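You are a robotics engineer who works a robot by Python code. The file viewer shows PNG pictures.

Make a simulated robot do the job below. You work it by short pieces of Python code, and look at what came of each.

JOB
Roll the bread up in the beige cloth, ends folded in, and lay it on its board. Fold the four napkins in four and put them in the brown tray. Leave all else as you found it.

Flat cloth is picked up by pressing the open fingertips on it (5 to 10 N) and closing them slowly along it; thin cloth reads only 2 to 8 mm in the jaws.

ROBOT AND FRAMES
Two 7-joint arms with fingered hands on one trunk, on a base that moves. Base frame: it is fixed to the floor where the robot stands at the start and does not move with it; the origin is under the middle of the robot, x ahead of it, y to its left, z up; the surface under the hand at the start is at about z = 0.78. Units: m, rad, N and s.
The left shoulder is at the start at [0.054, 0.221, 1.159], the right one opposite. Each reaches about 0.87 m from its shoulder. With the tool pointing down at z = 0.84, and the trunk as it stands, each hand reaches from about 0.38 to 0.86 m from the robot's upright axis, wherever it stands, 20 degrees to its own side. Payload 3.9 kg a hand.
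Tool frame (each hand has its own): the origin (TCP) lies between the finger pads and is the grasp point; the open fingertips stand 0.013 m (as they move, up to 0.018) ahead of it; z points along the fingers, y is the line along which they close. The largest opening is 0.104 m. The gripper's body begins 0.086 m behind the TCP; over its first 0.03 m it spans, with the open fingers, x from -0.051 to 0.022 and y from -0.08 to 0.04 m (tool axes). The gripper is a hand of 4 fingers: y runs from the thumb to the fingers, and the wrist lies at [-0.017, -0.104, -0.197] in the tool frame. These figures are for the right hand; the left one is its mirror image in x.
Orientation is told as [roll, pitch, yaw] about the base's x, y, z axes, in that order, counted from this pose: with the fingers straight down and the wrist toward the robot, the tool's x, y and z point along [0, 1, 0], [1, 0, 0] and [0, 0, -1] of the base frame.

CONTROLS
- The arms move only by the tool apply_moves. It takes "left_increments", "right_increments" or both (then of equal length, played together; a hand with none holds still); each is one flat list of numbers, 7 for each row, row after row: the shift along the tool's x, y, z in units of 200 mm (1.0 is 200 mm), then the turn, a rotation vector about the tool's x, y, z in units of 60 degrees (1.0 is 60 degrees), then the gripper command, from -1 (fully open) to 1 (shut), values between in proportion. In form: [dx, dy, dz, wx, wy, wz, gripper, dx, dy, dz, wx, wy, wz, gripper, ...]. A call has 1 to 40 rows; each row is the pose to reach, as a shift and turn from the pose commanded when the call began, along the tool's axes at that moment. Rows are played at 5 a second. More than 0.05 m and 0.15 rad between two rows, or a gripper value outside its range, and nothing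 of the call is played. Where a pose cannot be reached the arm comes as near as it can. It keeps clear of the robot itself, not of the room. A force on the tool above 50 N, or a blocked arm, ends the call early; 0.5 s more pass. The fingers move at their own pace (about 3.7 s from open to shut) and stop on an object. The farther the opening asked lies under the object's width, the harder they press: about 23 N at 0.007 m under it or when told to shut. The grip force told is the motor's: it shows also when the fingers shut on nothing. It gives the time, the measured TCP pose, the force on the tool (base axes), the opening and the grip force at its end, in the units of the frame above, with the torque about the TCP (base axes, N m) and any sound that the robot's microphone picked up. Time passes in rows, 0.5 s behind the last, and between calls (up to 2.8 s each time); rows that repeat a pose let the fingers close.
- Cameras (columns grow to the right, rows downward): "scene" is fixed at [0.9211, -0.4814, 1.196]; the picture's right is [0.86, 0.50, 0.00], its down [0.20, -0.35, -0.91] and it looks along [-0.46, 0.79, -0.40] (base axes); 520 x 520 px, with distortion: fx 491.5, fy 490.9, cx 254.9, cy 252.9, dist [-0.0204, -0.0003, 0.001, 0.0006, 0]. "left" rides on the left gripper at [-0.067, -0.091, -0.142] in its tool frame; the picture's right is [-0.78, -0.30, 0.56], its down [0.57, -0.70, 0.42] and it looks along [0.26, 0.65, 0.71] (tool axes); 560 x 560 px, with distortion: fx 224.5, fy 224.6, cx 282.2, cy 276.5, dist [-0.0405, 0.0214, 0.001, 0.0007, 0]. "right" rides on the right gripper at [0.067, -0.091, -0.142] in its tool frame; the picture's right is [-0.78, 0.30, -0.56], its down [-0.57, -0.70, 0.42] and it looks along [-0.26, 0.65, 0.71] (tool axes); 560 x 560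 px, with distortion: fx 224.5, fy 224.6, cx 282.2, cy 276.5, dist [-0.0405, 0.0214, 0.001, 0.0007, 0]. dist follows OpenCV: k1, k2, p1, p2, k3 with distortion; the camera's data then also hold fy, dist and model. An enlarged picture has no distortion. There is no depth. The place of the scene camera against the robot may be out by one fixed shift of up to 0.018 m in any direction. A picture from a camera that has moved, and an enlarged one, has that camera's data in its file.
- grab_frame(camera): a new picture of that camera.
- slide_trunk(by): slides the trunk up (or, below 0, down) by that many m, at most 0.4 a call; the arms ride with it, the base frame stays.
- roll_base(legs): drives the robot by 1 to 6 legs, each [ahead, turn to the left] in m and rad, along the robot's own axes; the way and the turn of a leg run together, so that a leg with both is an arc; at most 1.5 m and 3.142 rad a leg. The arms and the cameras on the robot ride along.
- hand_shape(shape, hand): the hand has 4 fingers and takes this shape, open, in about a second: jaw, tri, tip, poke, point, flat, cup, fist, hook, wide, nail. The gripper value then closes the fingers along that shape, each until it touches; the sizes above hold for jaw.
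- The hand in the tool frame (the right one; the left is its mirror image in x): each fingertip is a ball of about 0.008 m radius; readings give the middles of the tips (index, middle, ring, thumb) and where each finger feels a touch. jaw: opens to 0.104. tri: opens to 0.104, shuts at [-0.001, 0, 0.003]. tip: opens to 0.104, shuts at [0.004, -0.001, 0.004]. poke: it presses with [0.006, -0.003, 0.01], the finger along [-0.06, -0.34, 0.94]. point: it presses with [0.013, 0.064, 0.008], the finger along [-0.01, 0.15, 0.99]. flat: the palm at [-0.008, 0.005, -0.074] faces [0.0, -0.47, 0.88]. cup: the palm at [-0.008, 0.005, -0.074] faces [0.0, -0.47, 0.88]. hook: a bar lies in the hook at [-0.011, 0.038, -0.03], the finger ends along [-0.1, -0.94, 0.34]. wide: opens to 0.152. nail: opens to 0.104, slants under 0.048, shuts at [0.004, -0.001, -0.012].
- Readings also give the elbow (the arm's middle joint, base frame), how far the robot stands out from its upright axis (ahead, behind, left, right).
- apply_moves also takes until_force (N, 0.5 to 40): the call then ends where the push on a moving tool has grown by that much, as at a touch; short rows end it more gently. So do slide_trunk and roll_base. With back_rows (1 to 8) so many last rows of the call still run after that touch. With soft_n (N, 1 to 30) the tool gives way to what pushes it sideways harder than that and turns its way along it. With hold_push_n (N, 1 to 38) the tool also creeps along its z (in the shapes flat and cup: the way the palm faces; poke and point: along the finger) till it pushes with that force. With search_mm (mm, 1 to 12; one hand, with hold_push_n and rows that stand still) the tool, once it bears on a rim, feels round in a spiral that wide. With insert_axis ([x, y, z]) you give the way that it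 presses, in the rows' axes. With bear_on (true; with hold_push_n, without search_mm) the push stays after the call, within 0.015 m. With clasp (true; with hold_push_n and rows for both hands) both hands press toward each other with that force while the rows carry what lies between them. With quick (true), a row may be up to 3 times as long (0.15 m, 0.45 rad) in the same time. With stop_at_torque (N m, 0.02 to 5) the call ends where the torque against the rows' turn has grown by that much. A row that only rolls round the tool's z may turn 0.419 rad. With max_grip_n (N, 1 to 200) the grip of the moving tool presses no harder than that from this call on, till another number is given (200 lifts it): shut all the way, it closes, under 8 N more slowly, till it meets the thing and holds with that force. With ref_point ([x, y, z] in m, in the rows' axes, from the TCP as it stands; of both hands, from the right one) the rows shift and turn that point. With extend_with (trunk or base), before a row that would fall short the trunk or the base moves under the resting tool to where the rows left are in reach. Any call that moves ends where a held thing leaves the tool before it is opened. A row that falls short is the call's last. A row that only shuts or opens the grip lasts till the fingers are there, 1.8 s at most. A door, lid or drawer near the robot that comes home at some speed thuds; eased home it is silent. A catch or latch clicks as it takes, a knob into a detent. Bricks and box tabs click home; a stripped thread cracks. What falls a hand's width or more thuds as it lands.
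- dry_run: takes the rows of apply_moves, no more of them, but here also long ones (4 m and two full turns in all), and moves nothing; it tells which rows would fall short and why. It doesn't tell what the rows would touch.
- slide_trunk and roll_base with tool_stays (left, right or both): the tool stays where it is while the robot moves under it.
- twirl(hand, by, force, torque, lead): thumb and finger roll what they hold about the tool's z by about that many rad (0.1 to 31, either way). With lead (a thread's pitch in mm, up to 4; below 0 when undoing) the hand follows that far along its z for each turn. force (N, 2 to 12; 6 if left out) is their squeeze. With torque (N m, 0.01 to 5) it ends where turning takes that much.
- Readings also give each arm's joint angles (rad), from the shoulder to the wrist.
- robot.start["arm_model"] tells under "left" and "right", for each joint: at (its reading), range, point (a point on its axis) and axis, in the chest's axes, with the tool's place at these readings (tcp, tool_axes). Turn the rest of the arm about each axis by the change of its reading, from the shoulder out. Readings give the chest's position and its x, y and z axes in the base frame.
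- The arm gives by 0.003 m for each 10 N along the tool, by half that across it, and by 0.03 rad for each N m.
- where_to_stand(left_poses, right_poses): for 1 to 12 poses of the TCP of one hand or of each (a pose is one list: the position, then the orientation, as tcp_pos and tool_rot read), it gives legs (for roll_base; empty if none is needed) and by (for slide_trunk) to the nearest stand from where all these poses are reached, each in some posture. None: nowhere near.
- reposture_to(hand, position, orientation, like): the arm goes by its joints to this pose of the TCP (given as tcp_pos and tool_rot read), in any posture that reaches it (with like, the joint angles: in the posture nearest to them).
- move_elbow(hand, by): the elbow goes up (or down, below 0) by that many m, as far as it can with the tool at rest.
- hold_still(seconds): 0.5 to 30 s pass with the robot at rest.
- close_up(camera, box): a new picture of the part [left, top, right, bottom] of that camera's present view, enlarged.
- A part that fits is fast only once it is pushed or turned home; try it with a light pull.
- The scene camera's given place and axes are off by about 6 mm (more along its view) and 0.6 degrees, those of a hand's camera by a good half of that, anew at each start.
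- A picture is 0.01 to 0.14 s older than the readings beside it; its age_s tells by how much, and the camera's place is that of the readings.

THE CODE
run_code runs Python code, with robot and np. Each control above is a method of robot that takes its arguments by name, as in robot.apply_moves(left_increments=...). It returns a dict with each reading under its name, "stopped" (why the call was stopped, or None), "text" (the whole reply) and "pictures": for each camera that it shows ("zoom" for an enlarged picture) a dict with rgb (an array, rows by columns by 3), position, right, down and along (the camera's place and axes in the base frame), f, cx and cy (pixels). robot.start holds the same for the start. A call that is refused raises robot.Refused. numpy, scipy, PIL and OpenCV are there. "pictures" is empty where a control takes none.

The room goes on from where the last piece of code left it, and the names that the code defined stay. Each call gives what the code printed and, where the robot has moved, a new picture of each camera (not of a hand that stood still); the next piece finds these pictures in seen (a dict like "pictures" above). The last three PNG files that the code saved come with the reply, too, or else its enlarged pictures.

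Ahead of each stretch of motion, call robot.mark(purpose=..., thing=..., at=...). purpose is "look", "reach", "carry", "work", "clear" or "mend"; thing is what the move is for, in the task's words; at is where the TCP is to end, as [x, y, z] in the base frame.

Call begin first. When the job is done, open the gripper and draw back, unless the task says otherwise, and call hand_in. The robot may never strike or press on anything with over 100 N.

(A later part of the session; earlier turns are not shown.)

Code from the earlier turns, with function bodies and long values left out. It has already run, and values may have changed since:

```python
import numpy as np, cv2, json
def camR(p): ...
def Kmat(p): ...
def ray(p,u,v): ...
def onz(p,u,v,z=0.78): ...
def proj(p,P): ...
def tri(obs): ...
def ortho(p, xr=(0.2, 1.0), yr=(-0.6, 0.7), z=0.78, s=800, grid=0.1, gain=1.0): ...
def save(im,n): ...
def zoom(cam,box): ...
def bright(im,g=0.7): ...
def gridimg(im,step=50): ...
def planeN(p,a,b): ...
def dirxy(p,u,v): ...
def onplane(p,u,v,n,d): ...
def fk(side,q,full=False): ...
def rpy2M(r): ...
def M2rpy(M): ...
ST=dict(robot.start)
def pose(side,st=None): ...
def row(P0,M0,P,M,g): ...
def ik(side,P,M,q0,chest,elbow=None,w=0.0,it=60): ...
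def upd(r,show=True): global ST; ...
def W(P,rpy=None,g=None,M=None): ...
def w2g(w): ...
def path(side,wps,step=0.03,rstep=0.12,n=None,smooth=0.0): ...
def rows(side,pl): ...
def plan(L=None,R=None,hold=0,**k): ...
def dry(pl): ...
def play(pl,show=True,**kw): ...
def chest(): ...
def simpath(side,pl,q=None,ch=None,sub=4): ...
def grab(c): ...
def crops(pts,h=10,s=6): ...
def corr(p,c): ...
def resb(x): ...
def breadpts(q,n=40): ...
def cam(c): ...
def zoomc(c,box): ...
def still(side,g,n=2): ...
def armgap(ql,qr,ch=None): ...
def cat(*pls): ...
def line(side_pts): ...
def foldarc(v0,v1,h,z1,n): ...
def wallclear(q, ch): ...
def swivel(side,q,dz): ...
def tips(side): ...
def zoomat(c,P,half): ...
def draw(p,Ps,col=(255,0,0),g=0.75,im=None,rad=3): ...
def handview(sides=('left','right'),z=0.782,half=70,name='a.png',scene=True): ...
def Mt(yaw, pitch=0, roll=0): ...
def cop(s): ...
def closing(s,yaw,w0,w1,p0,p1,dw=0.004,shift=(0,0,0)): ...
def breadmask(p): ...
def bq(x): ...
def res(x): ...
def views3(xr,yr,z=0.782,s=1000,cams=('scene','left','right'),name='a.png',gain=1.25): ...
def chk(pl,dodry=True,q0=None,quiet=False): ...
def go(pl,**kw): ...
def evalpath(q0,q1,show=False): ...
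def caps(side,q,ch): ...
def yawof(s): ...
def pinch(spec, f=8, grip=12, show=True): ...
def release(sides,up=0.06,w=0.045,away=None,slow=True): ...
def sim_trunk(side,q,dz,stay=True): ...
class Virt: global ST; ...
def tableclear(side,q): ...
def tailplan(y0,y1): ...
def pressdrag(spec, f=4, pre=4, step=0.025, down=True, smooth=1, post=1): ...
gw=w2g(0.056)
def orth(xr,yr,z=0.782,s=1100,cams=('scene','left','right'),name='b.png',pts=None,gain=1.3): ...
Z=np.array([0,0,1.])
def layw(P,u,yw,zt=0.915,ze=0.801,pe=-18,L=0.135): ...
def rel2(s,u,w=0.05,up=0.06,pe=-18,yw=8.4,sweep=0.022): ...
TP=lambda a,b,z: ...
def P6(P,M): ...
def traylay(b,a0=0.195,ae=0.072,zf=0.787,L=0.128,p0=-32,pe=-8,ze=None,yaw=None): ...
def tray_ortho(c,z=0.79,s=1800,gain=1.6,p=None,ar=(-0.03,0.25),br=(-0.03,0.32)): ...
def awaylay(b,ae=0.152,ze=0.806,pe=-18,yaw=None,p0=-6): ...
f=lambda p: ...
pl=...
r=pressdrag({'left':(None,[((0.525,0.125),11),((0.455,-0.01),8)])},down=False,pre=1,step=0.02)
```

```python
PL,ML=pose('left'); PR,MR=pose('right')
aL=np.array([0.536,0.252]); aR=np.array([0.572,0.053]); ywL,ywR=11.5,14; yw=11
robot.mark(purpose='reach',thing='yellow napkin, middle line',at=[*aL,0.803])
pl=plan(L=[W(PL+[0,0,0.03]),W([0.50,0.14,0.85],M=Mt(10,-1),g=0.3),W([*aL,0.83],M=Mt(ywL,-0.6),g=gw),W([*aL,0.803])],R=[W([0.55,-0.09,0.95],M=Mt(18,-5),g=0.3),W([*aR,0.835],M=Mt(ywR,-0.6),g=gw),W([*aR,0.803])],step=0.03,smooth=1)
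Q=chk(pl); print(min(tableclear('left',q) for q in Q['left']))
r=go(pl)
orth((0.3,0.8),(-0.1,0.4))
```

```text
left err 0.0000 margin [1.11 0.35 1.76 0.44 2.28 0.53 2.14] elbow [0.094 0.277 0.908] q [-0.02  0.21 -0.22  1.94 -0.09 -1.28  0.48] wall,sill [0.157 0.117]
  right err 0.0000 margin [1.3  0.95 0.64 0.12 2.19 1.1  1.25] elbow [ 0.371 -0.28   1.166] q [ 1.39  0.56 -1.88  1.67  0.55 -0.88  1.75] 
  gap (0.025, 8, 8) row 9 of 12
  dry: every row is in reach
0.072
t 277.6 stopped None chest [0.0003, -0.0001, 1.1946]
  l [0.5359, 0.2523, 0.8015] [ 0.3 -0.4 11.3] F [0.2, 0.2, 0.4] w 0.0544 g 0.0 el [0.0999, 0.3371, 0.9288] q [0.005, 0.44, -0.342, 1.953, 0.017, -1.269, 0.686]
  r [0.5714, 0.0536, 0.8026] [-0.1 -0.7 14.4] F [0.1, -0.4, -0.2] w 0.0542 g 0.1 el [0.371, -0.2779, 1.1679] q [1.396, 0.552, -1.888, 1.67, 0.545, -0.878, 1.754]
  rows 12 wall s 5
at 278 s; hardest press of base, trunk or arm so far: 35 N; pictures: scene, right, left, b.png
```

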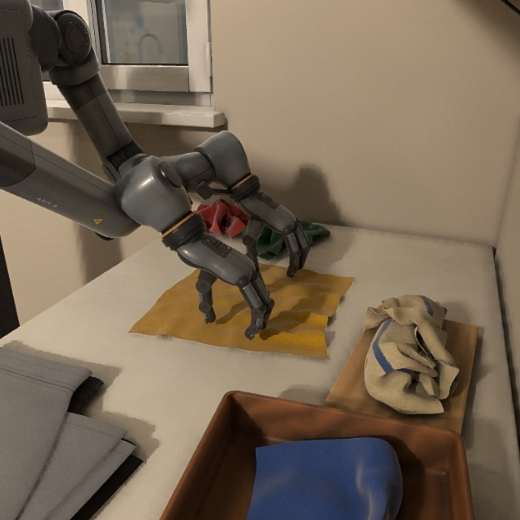

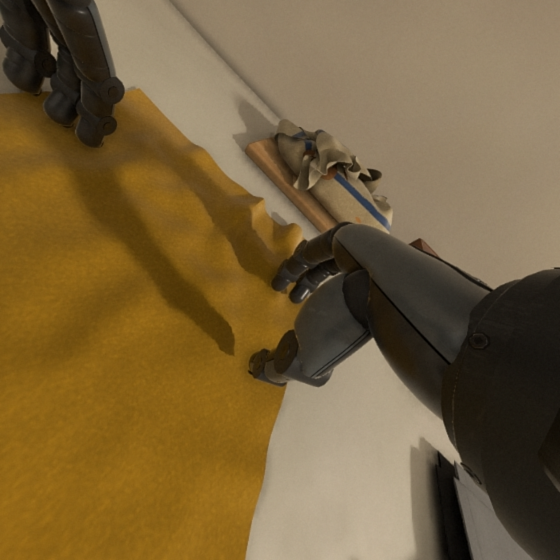

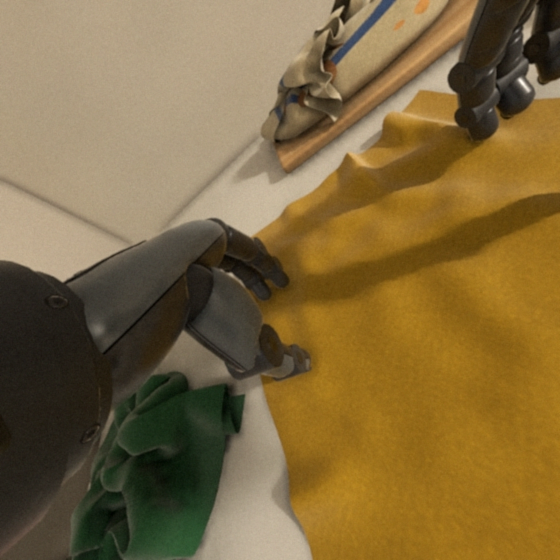

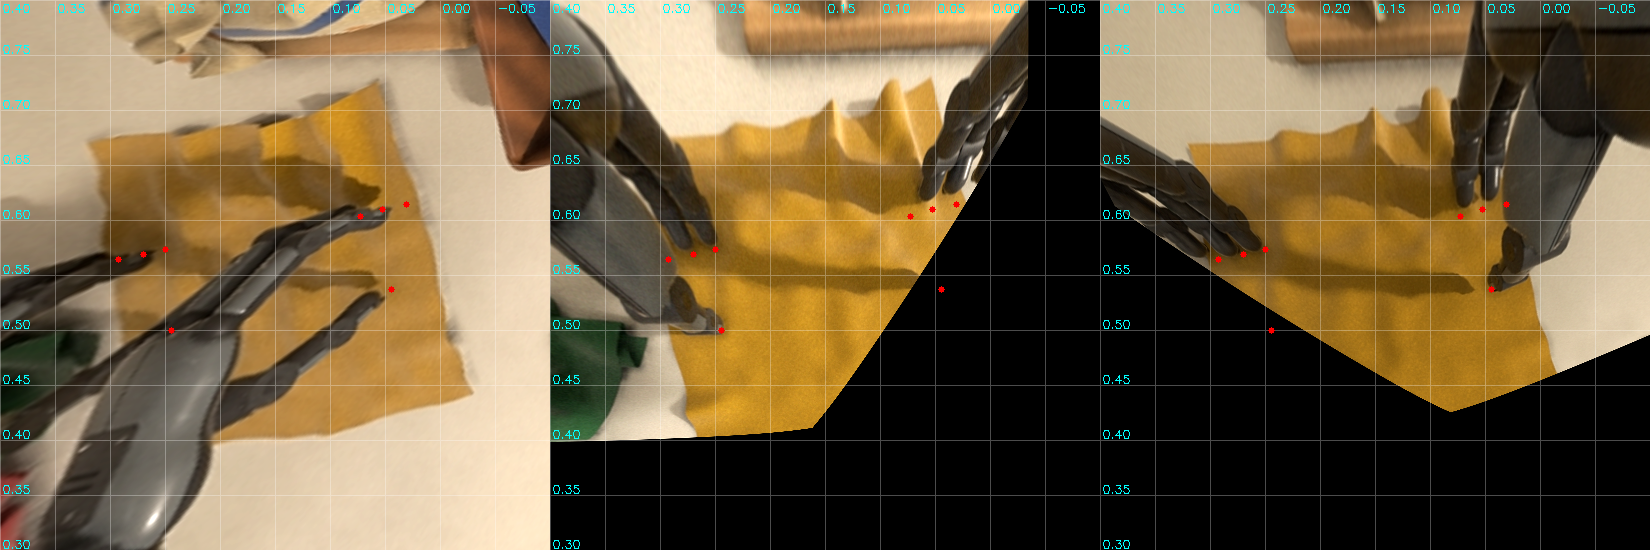

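```python
robot.mark(purpose='work',thing='yellow napkin: pinch the middle line',at=[*aL,0.794])
r=pinch({'left':dict(off=(-0.001,0),yaw=ywL),'right':dict(off=(-0.003,-0.001),yaw=ywR)},f=8,grip=12)
orth((0.3,0.8),(-0.1,0.4))
save(np.hstack([zoomat('scene',pose('right')[0],40)['rgb'],zoomat('scene',pose('left')[0],40)['rgb']]),'a.png')
```

```text
t 281.9 stopped None chest [-0.0019, -0.0004, 1.1944]
  l [0.536, 0.2513, 0.79] [-0.1 -3.  11.4] F [1.7, 0.7, 7.6] w 0.0102 g 11.6 el [0.0901, 0.334, 0.9269] q [-0.028, 0.428, -0.354, 1.93, -0.038, -1.183, 0.707]
  r [0.57, 0.0537, 0.7894] [ 0.3 -2.8 13.9] F [0.8, -0.5, 10.1] w 0.0115 g 12.1 el [0.368, -0.28, 1.151] q [1.344, 0.539, -1.888, 1.644, 0.449, -0.881, 1.803]
  rows 19 wall s 16
left cop [-0.0052 -0.0085] [[-0.0078, 0.0081, 0.0022], [0.0109, 0.0102, 0.0015], [0.0304, 0.0089, 0.0001], [-0.001, -0.0017, -0.0009]]
right cop [0.0069 0.0032] [[0.0082, 0.0106, 0.0036], [-0.0113, 0.0134, 0.0027], [-0.0296, 0.0086, 0.0008], [0.0008, -0.0054, -0.0003]]
at 282 s; hardest press of base, trunk or arm so far: 35 N; pictures: scene, right, left, b.png, a.png
```

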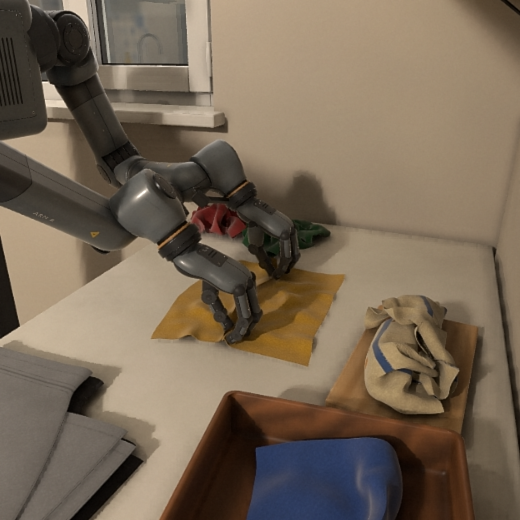

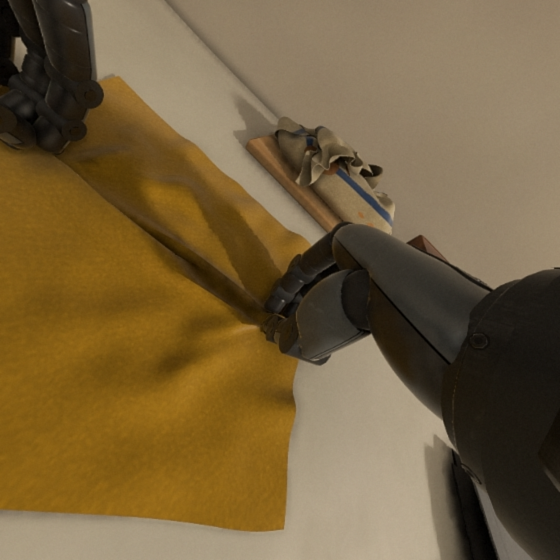

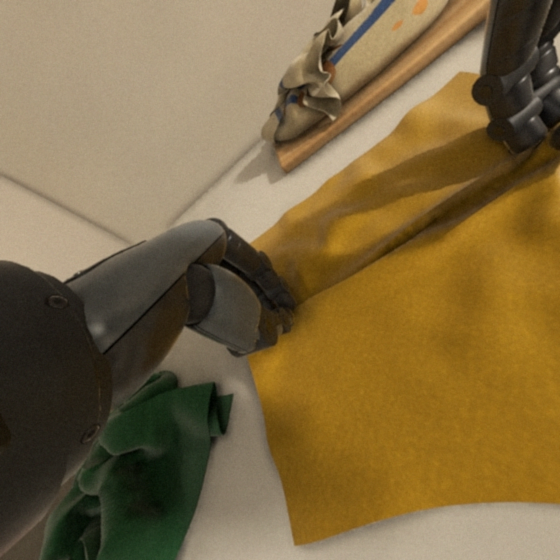

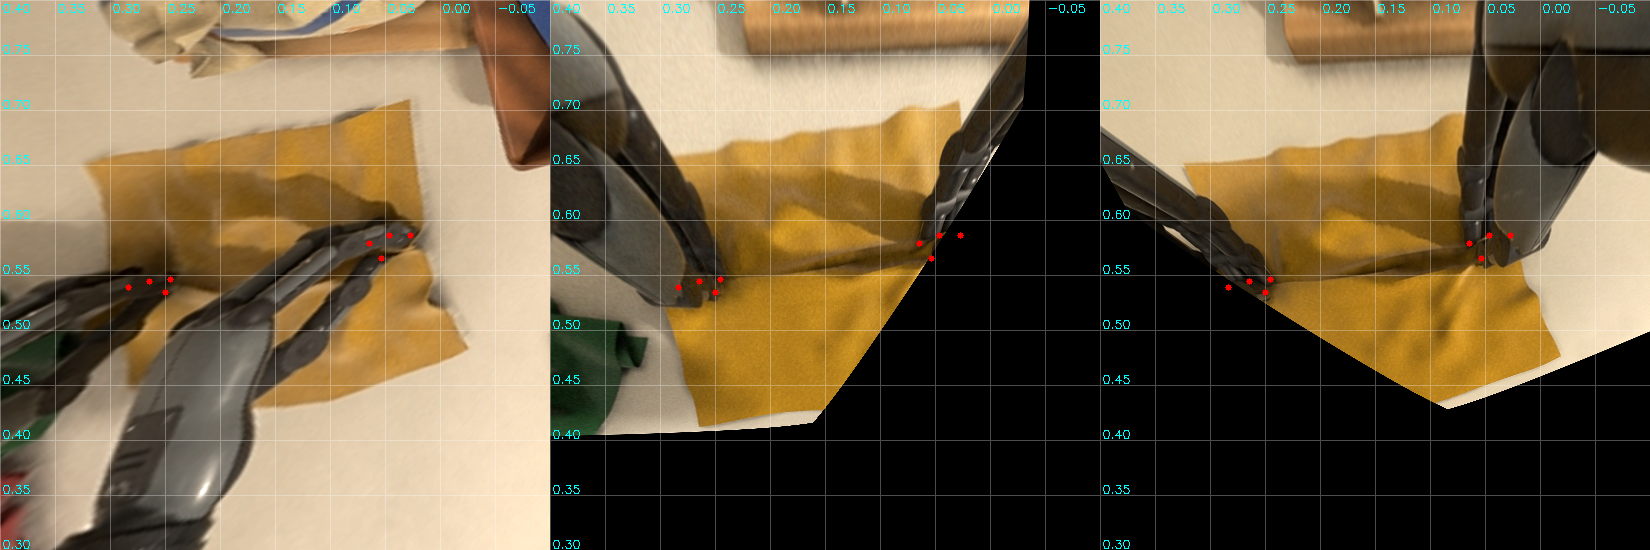

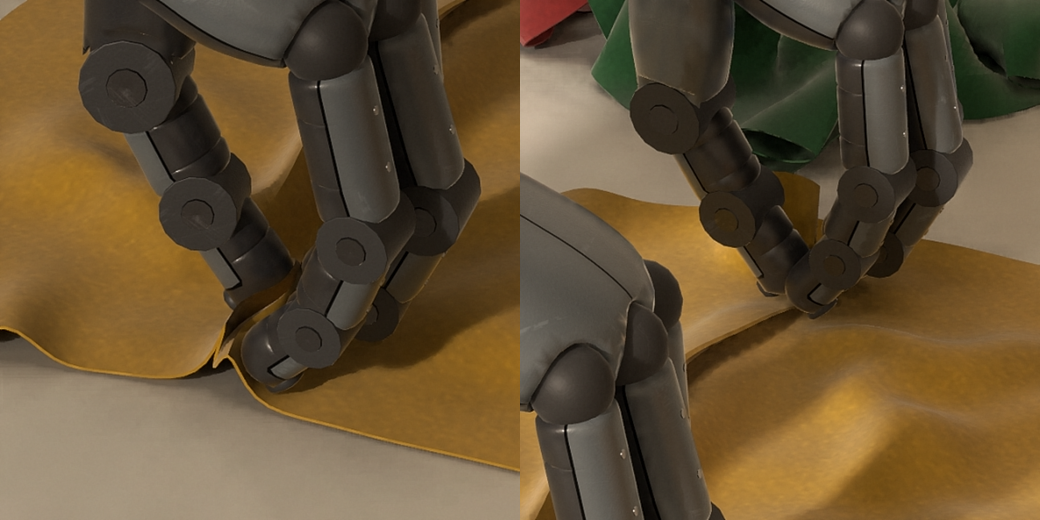

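```python
f=lambda p,g=1.6:np.clip(p['rgb']*g,0,255).astype(np.uint8)
PL=pose('left')[0]
save(np.hstack([f(zoomat('left',PL,45))[20:540],f(zoomat('right',PL,40))[20:540],f(zoomat('scene',PL,28))]),'a.png')
print(ST['left_touch'],ST['right_touch'])
```

```text
[None, None, None, [-0.0036, -0.0185, 0.0127]] [None, None, None, [0.0387, 0.0535, -0.0387]]
at 282 s; hardest press of base, trunk or arm so far: 35 N; pictures: a.png
```

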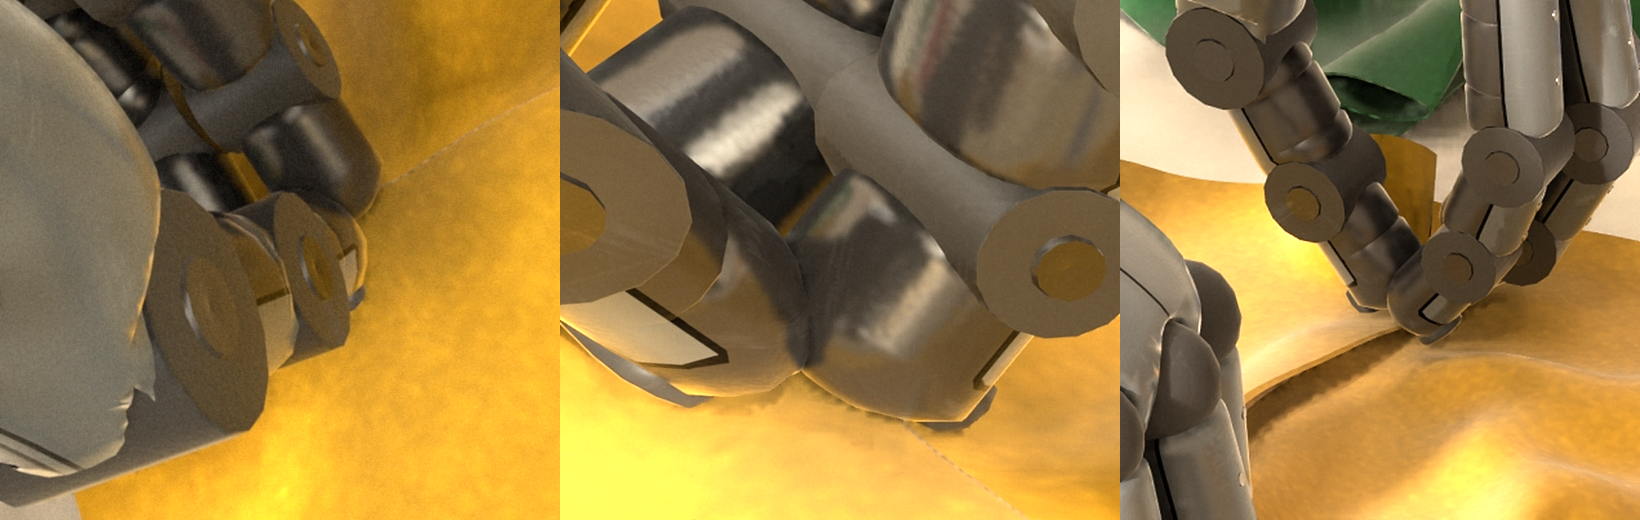

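```python
robot.mark(purpose='mend',thing='yellow napkin: left pinch missed the pleat',at=[*aL,0.812])
PL,ML=pose('left'); PR,MR=pose('right')
M_=Mt(ywL,-0.5)
pl={'left':[(PL+0.008*Z,M_,w2g(0.008)),(PL+0.016*Z,M_,w2g(0.02)),(PL+0.022*Z,M_,w2g(0.032)),(PL+0.024*Z,M_,w2g(0.044)),(PL+0.024*Z,M_,w2g(0.05))],
    'right':[(PR+h*Z,MR,1) for h in(0.005,0.011,0.017,0.021,0.022)]}
r=go(pl,max_grip_n=16)
print(ST['right_fingertips'])
PL=pose('left')[0]
save(np.hstack([f(zoomat('left',PL-0.02*Z,70),1.3)[20:540],f(zoomat('right',PL-0.02*Z,70),1.3)[20:540],f(zoomat('scene',PL-0.02*Z,40),1.3)]),'a.png')
orth((0.3,0.8),(-0.1,0.4))
```

```text
t 283.4 stopped None chest [0.0002, -0.0002, 1.1943]
  l [0.5347, 0.2521, 0.809] [ 0.2  0.1 11.8] F [0.3, 0.2, -0.2] w 0.045 g 0.0 el [0.1029, 0.336, 0.928] q [0.012, 0.435, -0.333, 1.969, 0.024, -1.304, 0.681]
  r [0.5685, 0.0529, 0.8056] [ 0.2 -2.3 14. ] F [0.3, 0.0, -0.5] w 0.007 g 15.5 el [0.369, -0.286, 1.162] q [1.37, 0.571, -1.869, 1.698, 0.485, -0.904, 1.778]
  rows 5 wall s 6
[[0.0086, 0.0098, 0.0048], [-0.011, 0.012, 0.0033], [-0.0306, 0.0059, 0.0013], [-0.0005, -0.0054, 0.0008]]
at 283 s; hardest press of base, trunk or arm so far: 35 N; pictures: scene, right, left, a.png, b.png
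```

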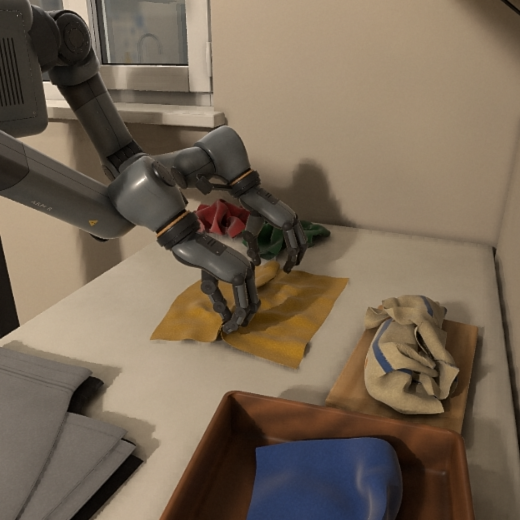

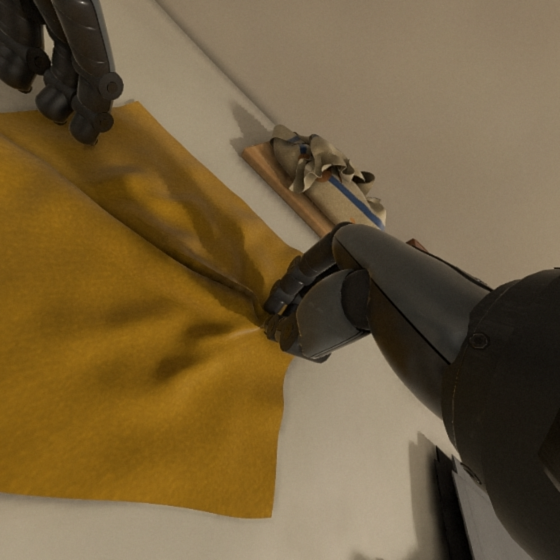

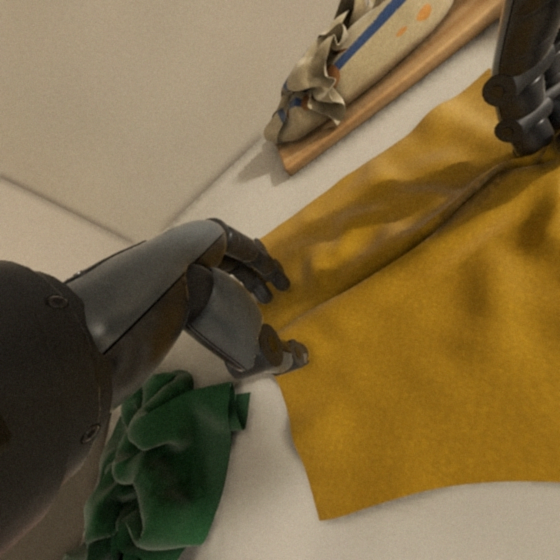

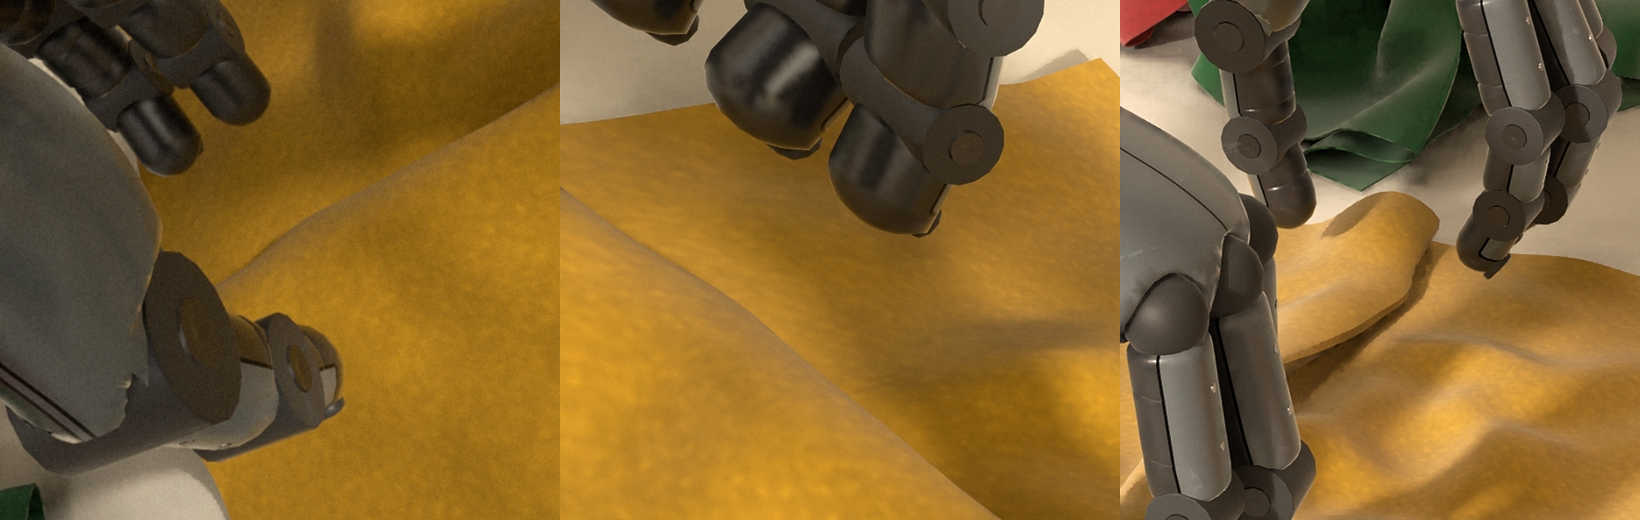

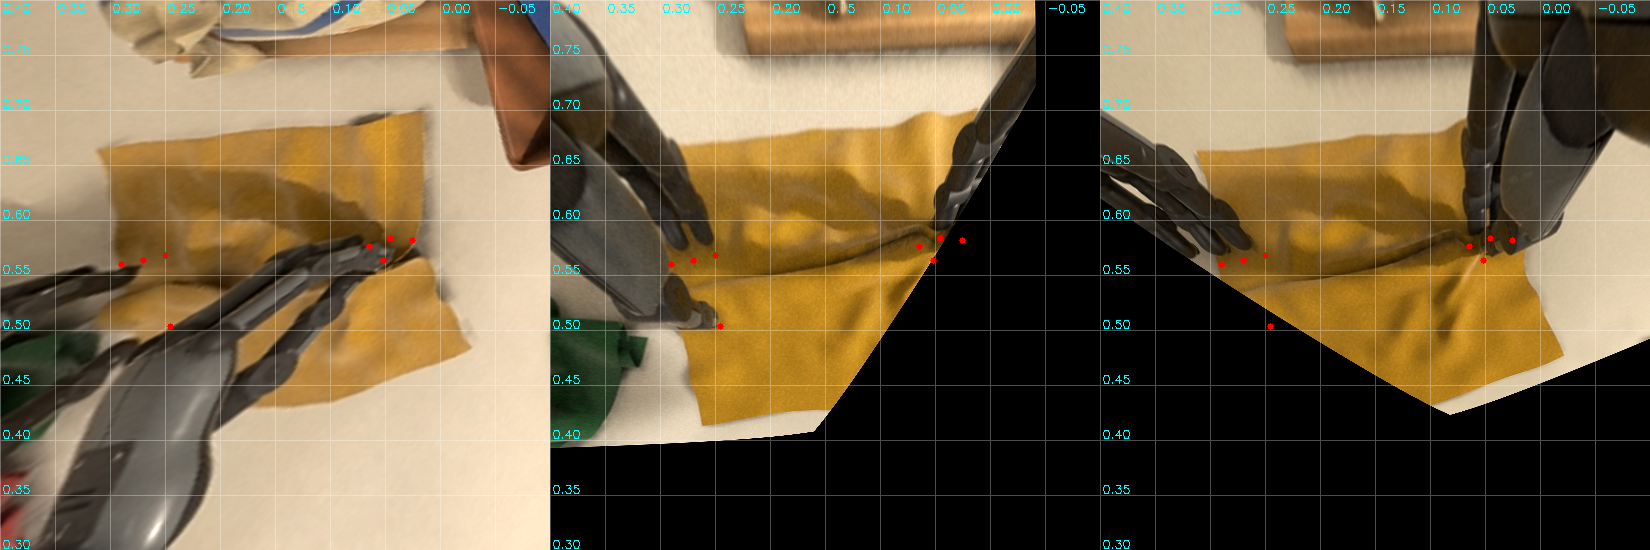

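```python
r=pinch({'left':dict(off=(0.007,0.001),yaw=ywL,p=(0.3,-0.4,-1.3),n=11)},f=8,grip=12)
orth((0.3,0.8),(-0.1,0.4))
PL=pose('left')[0]
save(np.hstack([f(zoomat('left',PL,60),1.3)[20:540],f(zoomat('right',PL,60),1.3)[20:540],f(zoomat('scene',PL,35),1.3)]),'a.png')
```

```text
t 287.4 stopped None chest [-0.0007, -0.0003, 1.1943]
  l [0.5444, 0.2522, 0.7911] [-0.3 -2.1 11.2] F [1.6, 0.1, 9.6] w 0.0096 g 11.9 el [0.1001, 0.333, 0.9269] q [0.003, 0.424, -0.344, 1.908, -0.009, -1.199, 0.689]
  r [0.5682, 0.0526, 0.8057] [ 0.2 -2.3 14. ] F [0.2, -0.1, -0.1] w 0.007 g 16.1 el [0.3689, -0.285, 1.162] q [1.37, 0.569, -1.869, 1.696, 0.485, -0.904, 1.778]
  rows 18 wall s 18
left cop [ 0.0009 -0.0055] [[-0.0085, 0.0102, 0.0026], [0.0122, 0.0124, 0.0031], [0.0305, 0.0088, -0.0001], [-0.0003, -0.0063, 0.0012]]
at 288 s; hardest press of base, trunk or arm so far: 35 N; pictures: scene, left, b.png, a.png
```

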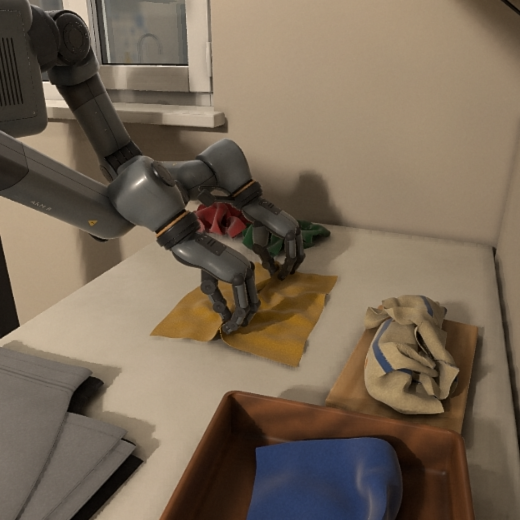

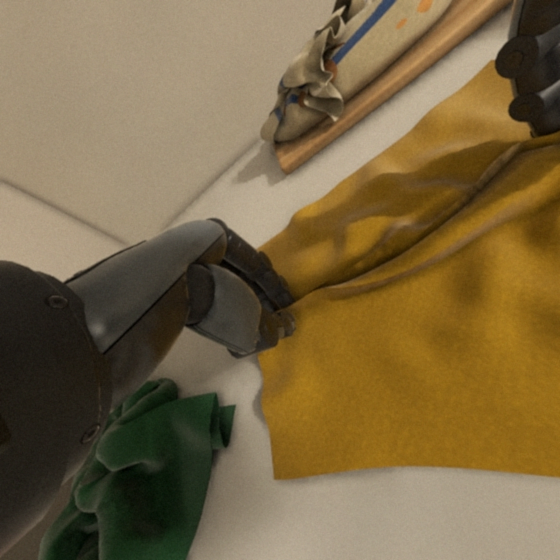

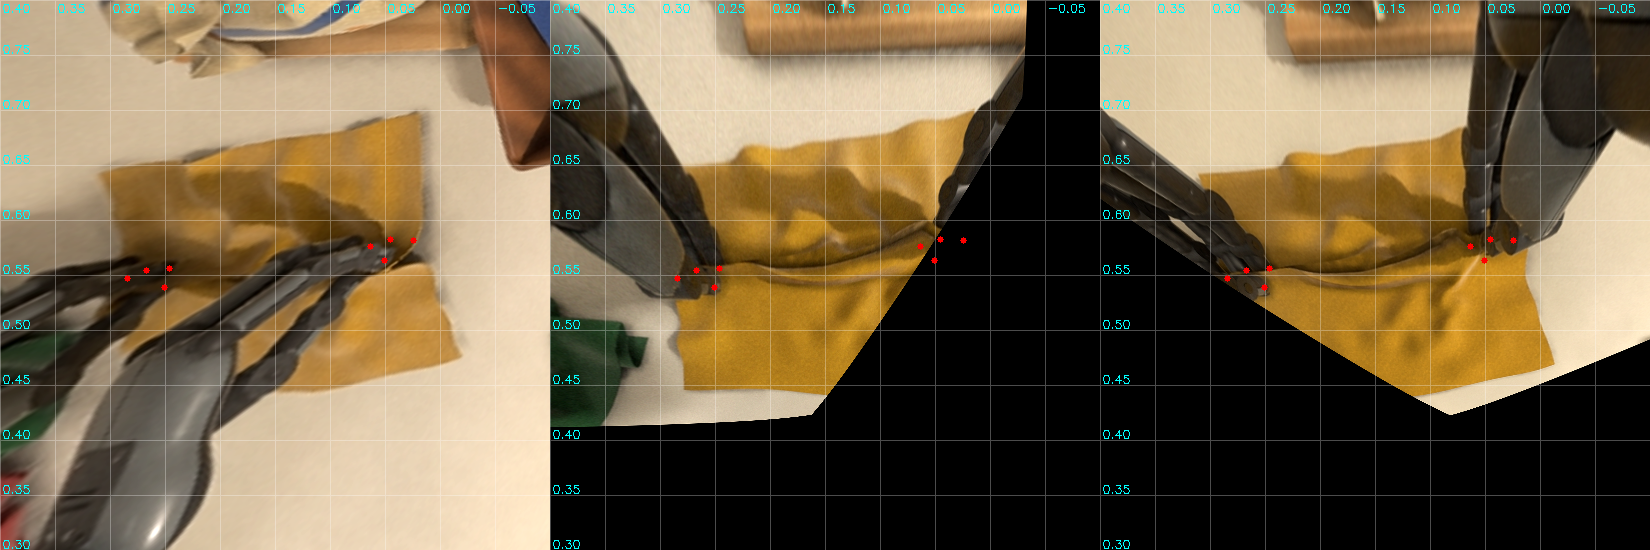

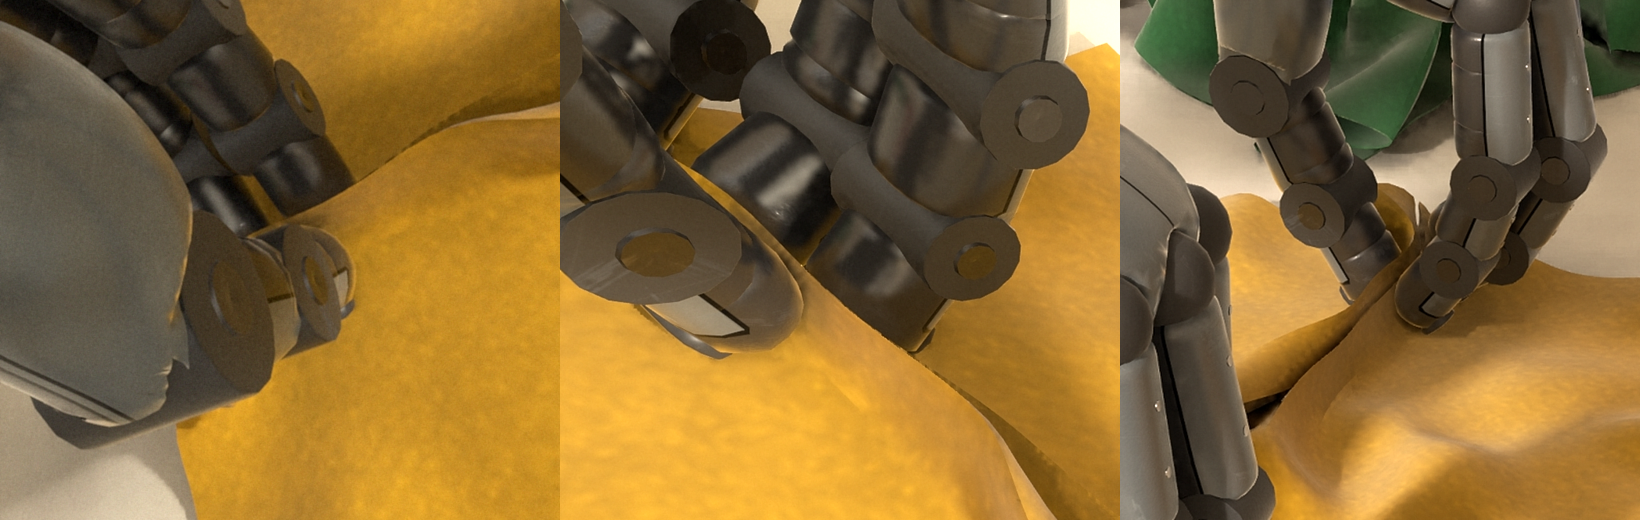

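```python
PL,ML=pose('left'); PR,MR=pose('right'); yw=7.5
u=np.array([np.cos(np.radians(yw)),np.sin(np.radians(yw)),0]); v=np.array([-u[1],u[0],0]); sh=-0.05*v
def liftw(P,yaw0,sg,fw=0.05,zt=0.95):
    q=lambda d,z:np.r_[(P+d)[:2],z]
    return [W(q(0*u,0.815)),W(q(0.003*u+sg*0.001*v,0.885)),W(q(0.4*fw*u+0.4*sh+sg*0.002*v,zt-0.015),M=Mt((yaw0+yw+2)/2,-2)),W(q(fw*u+sh+sg*0.002*v,zt),M=Mt(yw+2,-3))]
pl=plan(L=liftw(PL,ywL,1),R=liftw(PR,ywR,-1),step=0.02,smooth=1)
Q=chk(pl)
with Virt(0,Q['left'][-1],Q['right'][-1]):
    pl2=plan(L=layw(pose('left')[0],u,yw+2),R=layw(pose('right')[0],u,yw+2),step=0.018,smooth=1); Q2=chk(pl2,dodry=False); print(min(tableclear('left',q) for q in Q2['left']))
    with Virt(0,Q2['left'][-1],Q2['right'][-1]):
        c=(pose('left')[0]+pose('right')[0])/2+0.055*u; print(c)
        pl3=plan(L=[W([0.44,0.22,0.87],M=Mt(15,-8)),W([0.56,0.31,0.92],M=Mt(35,-8))],R=[W([0.44,0.02,0.87],M=Mt(40,-4)),W(np.r_[c[:2],0.85],M=Mt(yw+82,-1)),W(np.r_[c[:2],0.8],M=Mt(yw+90,-1))],smooth=1); chk(pl3,dodry=False)
robot.mark(purpose='work',thing='yellow napkin: first fold',at=list(pl['left'][-1][0]))
r=go(pl,max_grip_n=16)
print(ST['left_fingertips'],ST['right_fingertips'])
C=(pose('left')[0]+pose('right')[0])/2-[0,0,0.07]
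save(zoomat('scene',C,110)['rgb'],'a.png')
```

```text
left err 0.0000 margin [1.17 0.82 2.23 0.43 2.73 0.41 2.32] elbow [0.211 0.321 0.957] q [ 0.38  0.42 -0.31  1.97  0.13 -1.6   0.66] wall,sill [0.097 0.056]
  right err 0.0000 margin [1.36 1.   0.71 0.64 2.03 1.03 1.24] elbow [ 0.358 -0.323  1.251] q [ 1.61  0.8  -1.76  1.83  0.84 -0.95  1.57] 
  gap (0.027, 8, 8) row 10 of 10
  dry: every row is in reach
  left err 0.0000 margin [0.78 0.82 2.   0.36 2.26 0.46 1.99] elbow [-0.02   0.328  0.938] q [-0.37  0.44 -0.57  2.14 -0.6  -0.94  1.01] wall,sill [0.091 0.049]
  right err 0.0000 margin [1.39 1.17 0.56 0.47 2.09 0.74 0.87] elbow [ 0.333 -0.355  1.129] q [ 1.18  0.77 -2.    2.04 -0.15 -1.27  2.13] 
  gap (0.027, 8, 8) row 1 of 13
0.084
[0.5182 0.097  0.801 ]
  left err 0.0000 margin [0.79 0.79 2.01 0.16 2.34 0.42 2.05] elbow [0.149 0.323 0.933] q [ 0.17  0.39 -0.22  2.02 -0.2  -1.59  0.89] wall,sill [0.088 0.046]
  right err 0.0000 margin [1.17 0.75 0.22 0.29 2.45 0.84 0.95] elbow [ 0.38  -0.207  1.227] q [ 1.69  0.35 -2.35  1.32  0.38  0.47  1.16] 
  gap (0.037, 8, 8) row 1 of 14
t 290.0 stopped None chest [0.0005, -0.0002, 1.1922]
  l [0.6007, 0.2117, 0.9432] [ 0.1 -2.1  9.7] F [-0.1, 0.4, 0.2] w 0.0059 g 15.5 el [0.212, 0.3199, 0.954] q [0.38, 0.408, -0.307, 1.958, 0.131, -1.602, 0.651]
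  r [0.6256, 0.0072, 0.9496] [ 0.  -2.9  9.3] F [0.4, 0.0, -0.1] w 0.0068 g 16.0 el [0.3579, -0.323, 1.2509] q [1.611, 0.798, -1.756, 1.827, 0.843, -0.951, 1.567]
  rows 10 wall s 13
[[-0.0085, 0.0102, 0.0026], [0.0111, 0.0104, 0.0041], [0.0306, 0.0057, 0.0001], [-0.0014, -0.0041, 0.0008]] [[0.0086, 0.0098, 0.0048], [-0.011, 0.012, 0.0033], [-0.0306, 0.0059, 0.0013], [-0.0005, -0.0054, 0.0008]]
at 290 s; hardest press of base, trunk or arm so far: 35 N; pictures: scene, right, left, a.png
```

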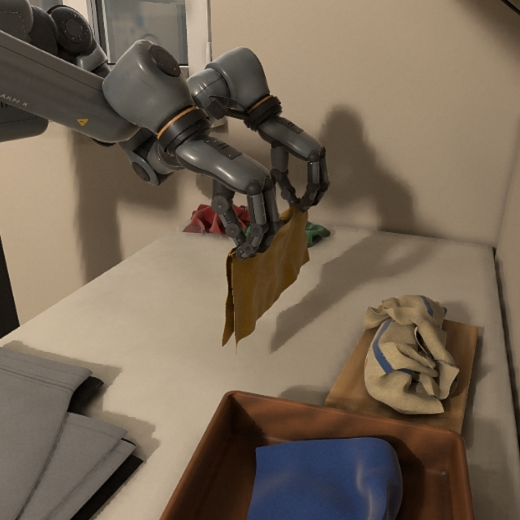

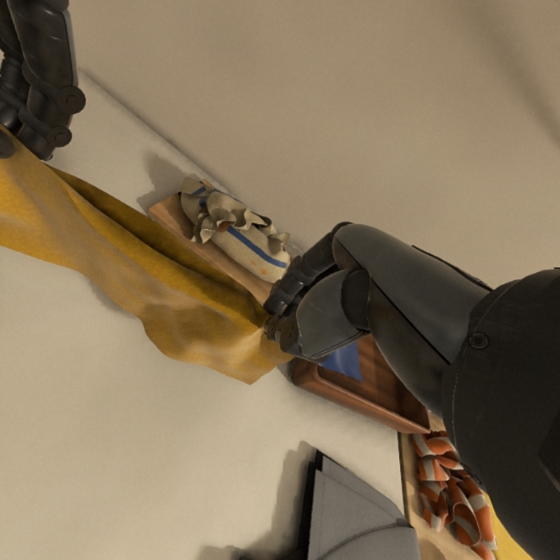

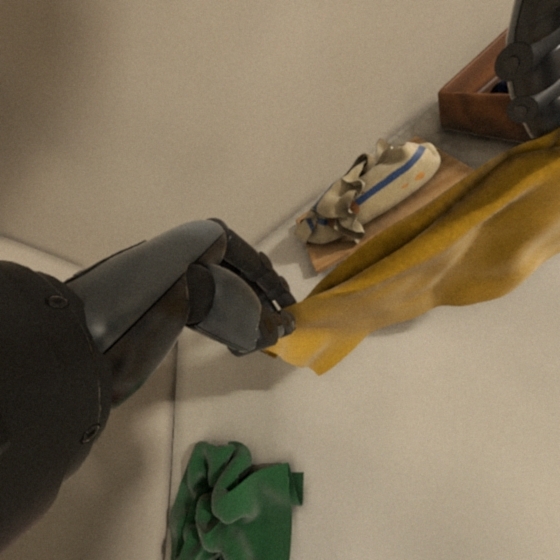

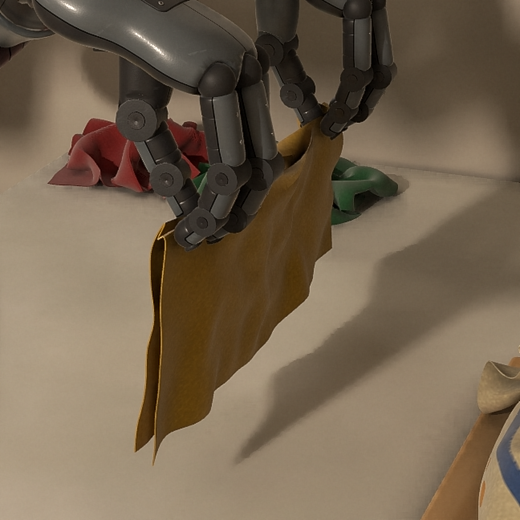

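```python
PL,ML=pose('left'); PR,MR=pose('right'); yw=8
def layw(P,u,yw,ze=0.801,pe=-18,k=1.0):
    q=lambda a,z:np.r_[(P+k*a*u)[:2],z]
    return [W(q(-0.005,0.916),M=Mt(yw,-4)),W(q(-0.055,0.89),M=Mt(yw,-8)),W(q(-0.11,0.85),M=Mt(yw,-13)),W(q(-0.145,0.815),M=Mt(yw,pe+1)),W(q(-0.168,ze),M=Mt(yw,pe))]
pl=plan(L=layw(PL,u,yw),R=layw(PR,u,yw),step=0.018,smooth=1)
r=go(pl)
orth((0.25,0.75),(-0.15,0.35))
C=(pose('left')[0]+pose('right')[0])/2+[0.05,0,0]
save(zoomat('scene',C,100)['rgb'],'a.png')
```

```text
t 295.7 stopped None chest [0.0006, 0.0004, 1.1927]
  l [0.4341, 0.1902, 0.8009] [ -0.2 -18.1   7.9] F [0.2, 0.5, 1.5] w 0.0059 g 16.0 el [-0.042, 0.326, 0.9441] q [-0.45, 0.44, -0.56, 2.185, -0.618, -0.892, 0.977]
  r [0.4583, -0.0138, 0.801] [  0.2 -17.9   7.8] F [0.4, -0.2, -0.1] w 0.0068 g 15.9 el [0.3349, -0.3529, 1.128] q [1.19, 0.759, -2.037, 2.093, -0.147, -1.34, 2.173]
  rows 14 wall s 14
at 296 s; hardest press of base, trunk or arm so far: 35 N; pictures: scene, right, left, b.png, a.png
```

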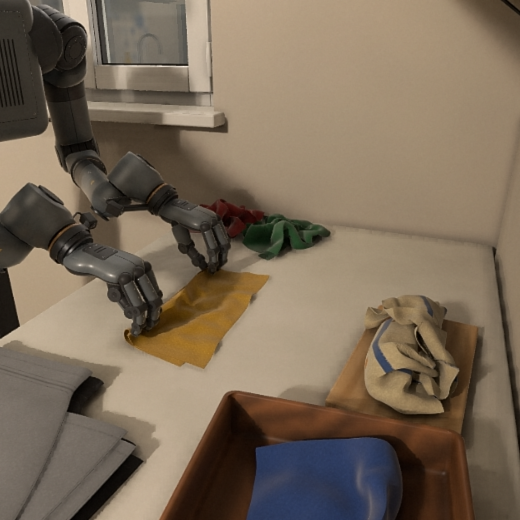

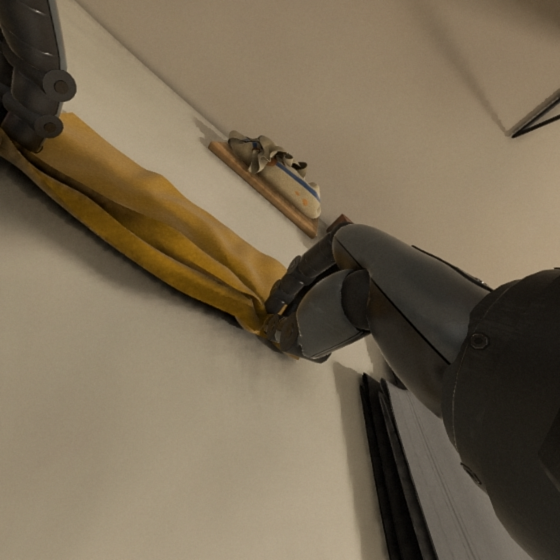

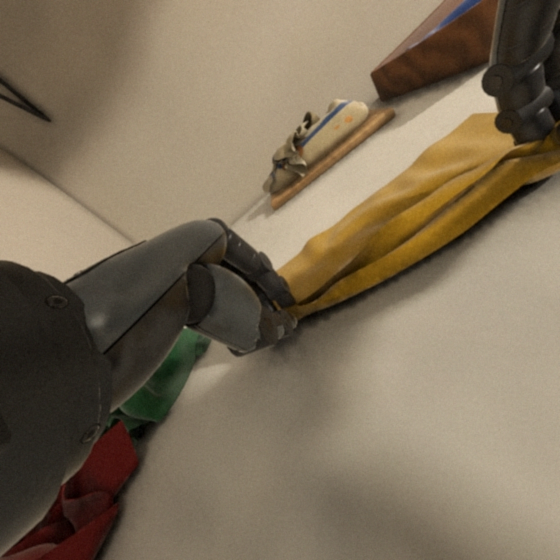

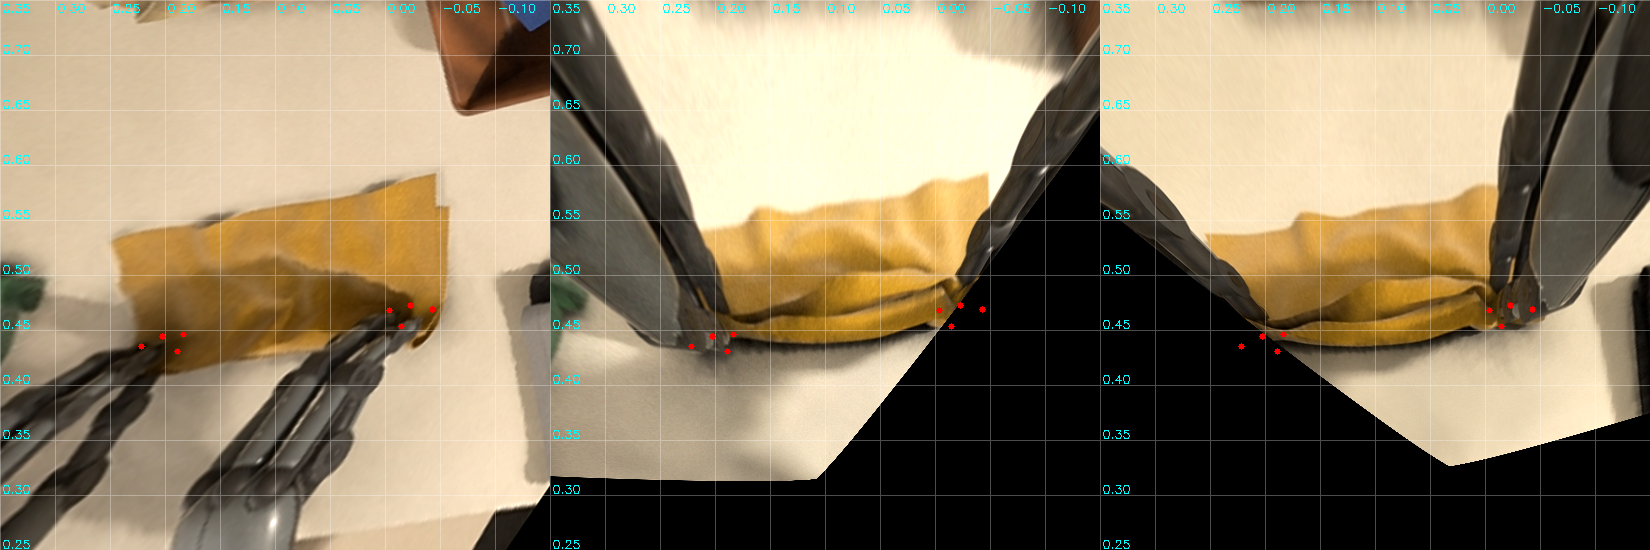

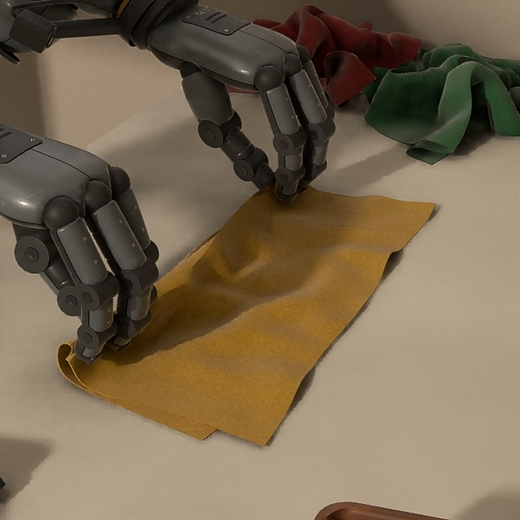

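```python
pl={s:rel2(s,u,yw=yw,sweep=0.024) for s in('left','right')}
robot.mark(purpose='clear',thing='yellow napkin',at=list(pl['left'][-1][0]))
r=go(pl)
orth((0.3,0.7),(-0.15,0.35))
save(np.hstack([f(zoomat('scene',[0.50,0.08,0.79],95),1.3),f(zoomat('scene',[0.51,-0.03,0.79],50),1.3),f(zoomat('scene',[0.48,0.2,0.79],45),1.3)]),'a.png')
```

```text
t 297.8 stopped None chest [0.0005, 0.0001, 1.1923]
  l [0.3957, 0.1848, 0.8606] [ 0.2 -8.2  7.9] F [0.5, 0.6, 0.2] w 0.0492 g 0.0 el [-0.032, 0.332, 0.942] q [-0.419, 0.461, -0.581, 2.463, -0.394, -1.283, 0.777]
  r [0.4199, -0.0197, 0.8609] [ 0.  -8.1  8. ] F [0.2, 0.1, -0.4] w 0.0485 g 0.2 el [0.3319, -0.375, 1.17] q [1.292, 0.892, -1.941, 2.372, 0.136, -1.377, 2.033]
  rows 8 wall s 7
at 298 s; hardest press of base, trunk or arm so far: 35 N; pictures: scene, right, left, b.png, a.png
```

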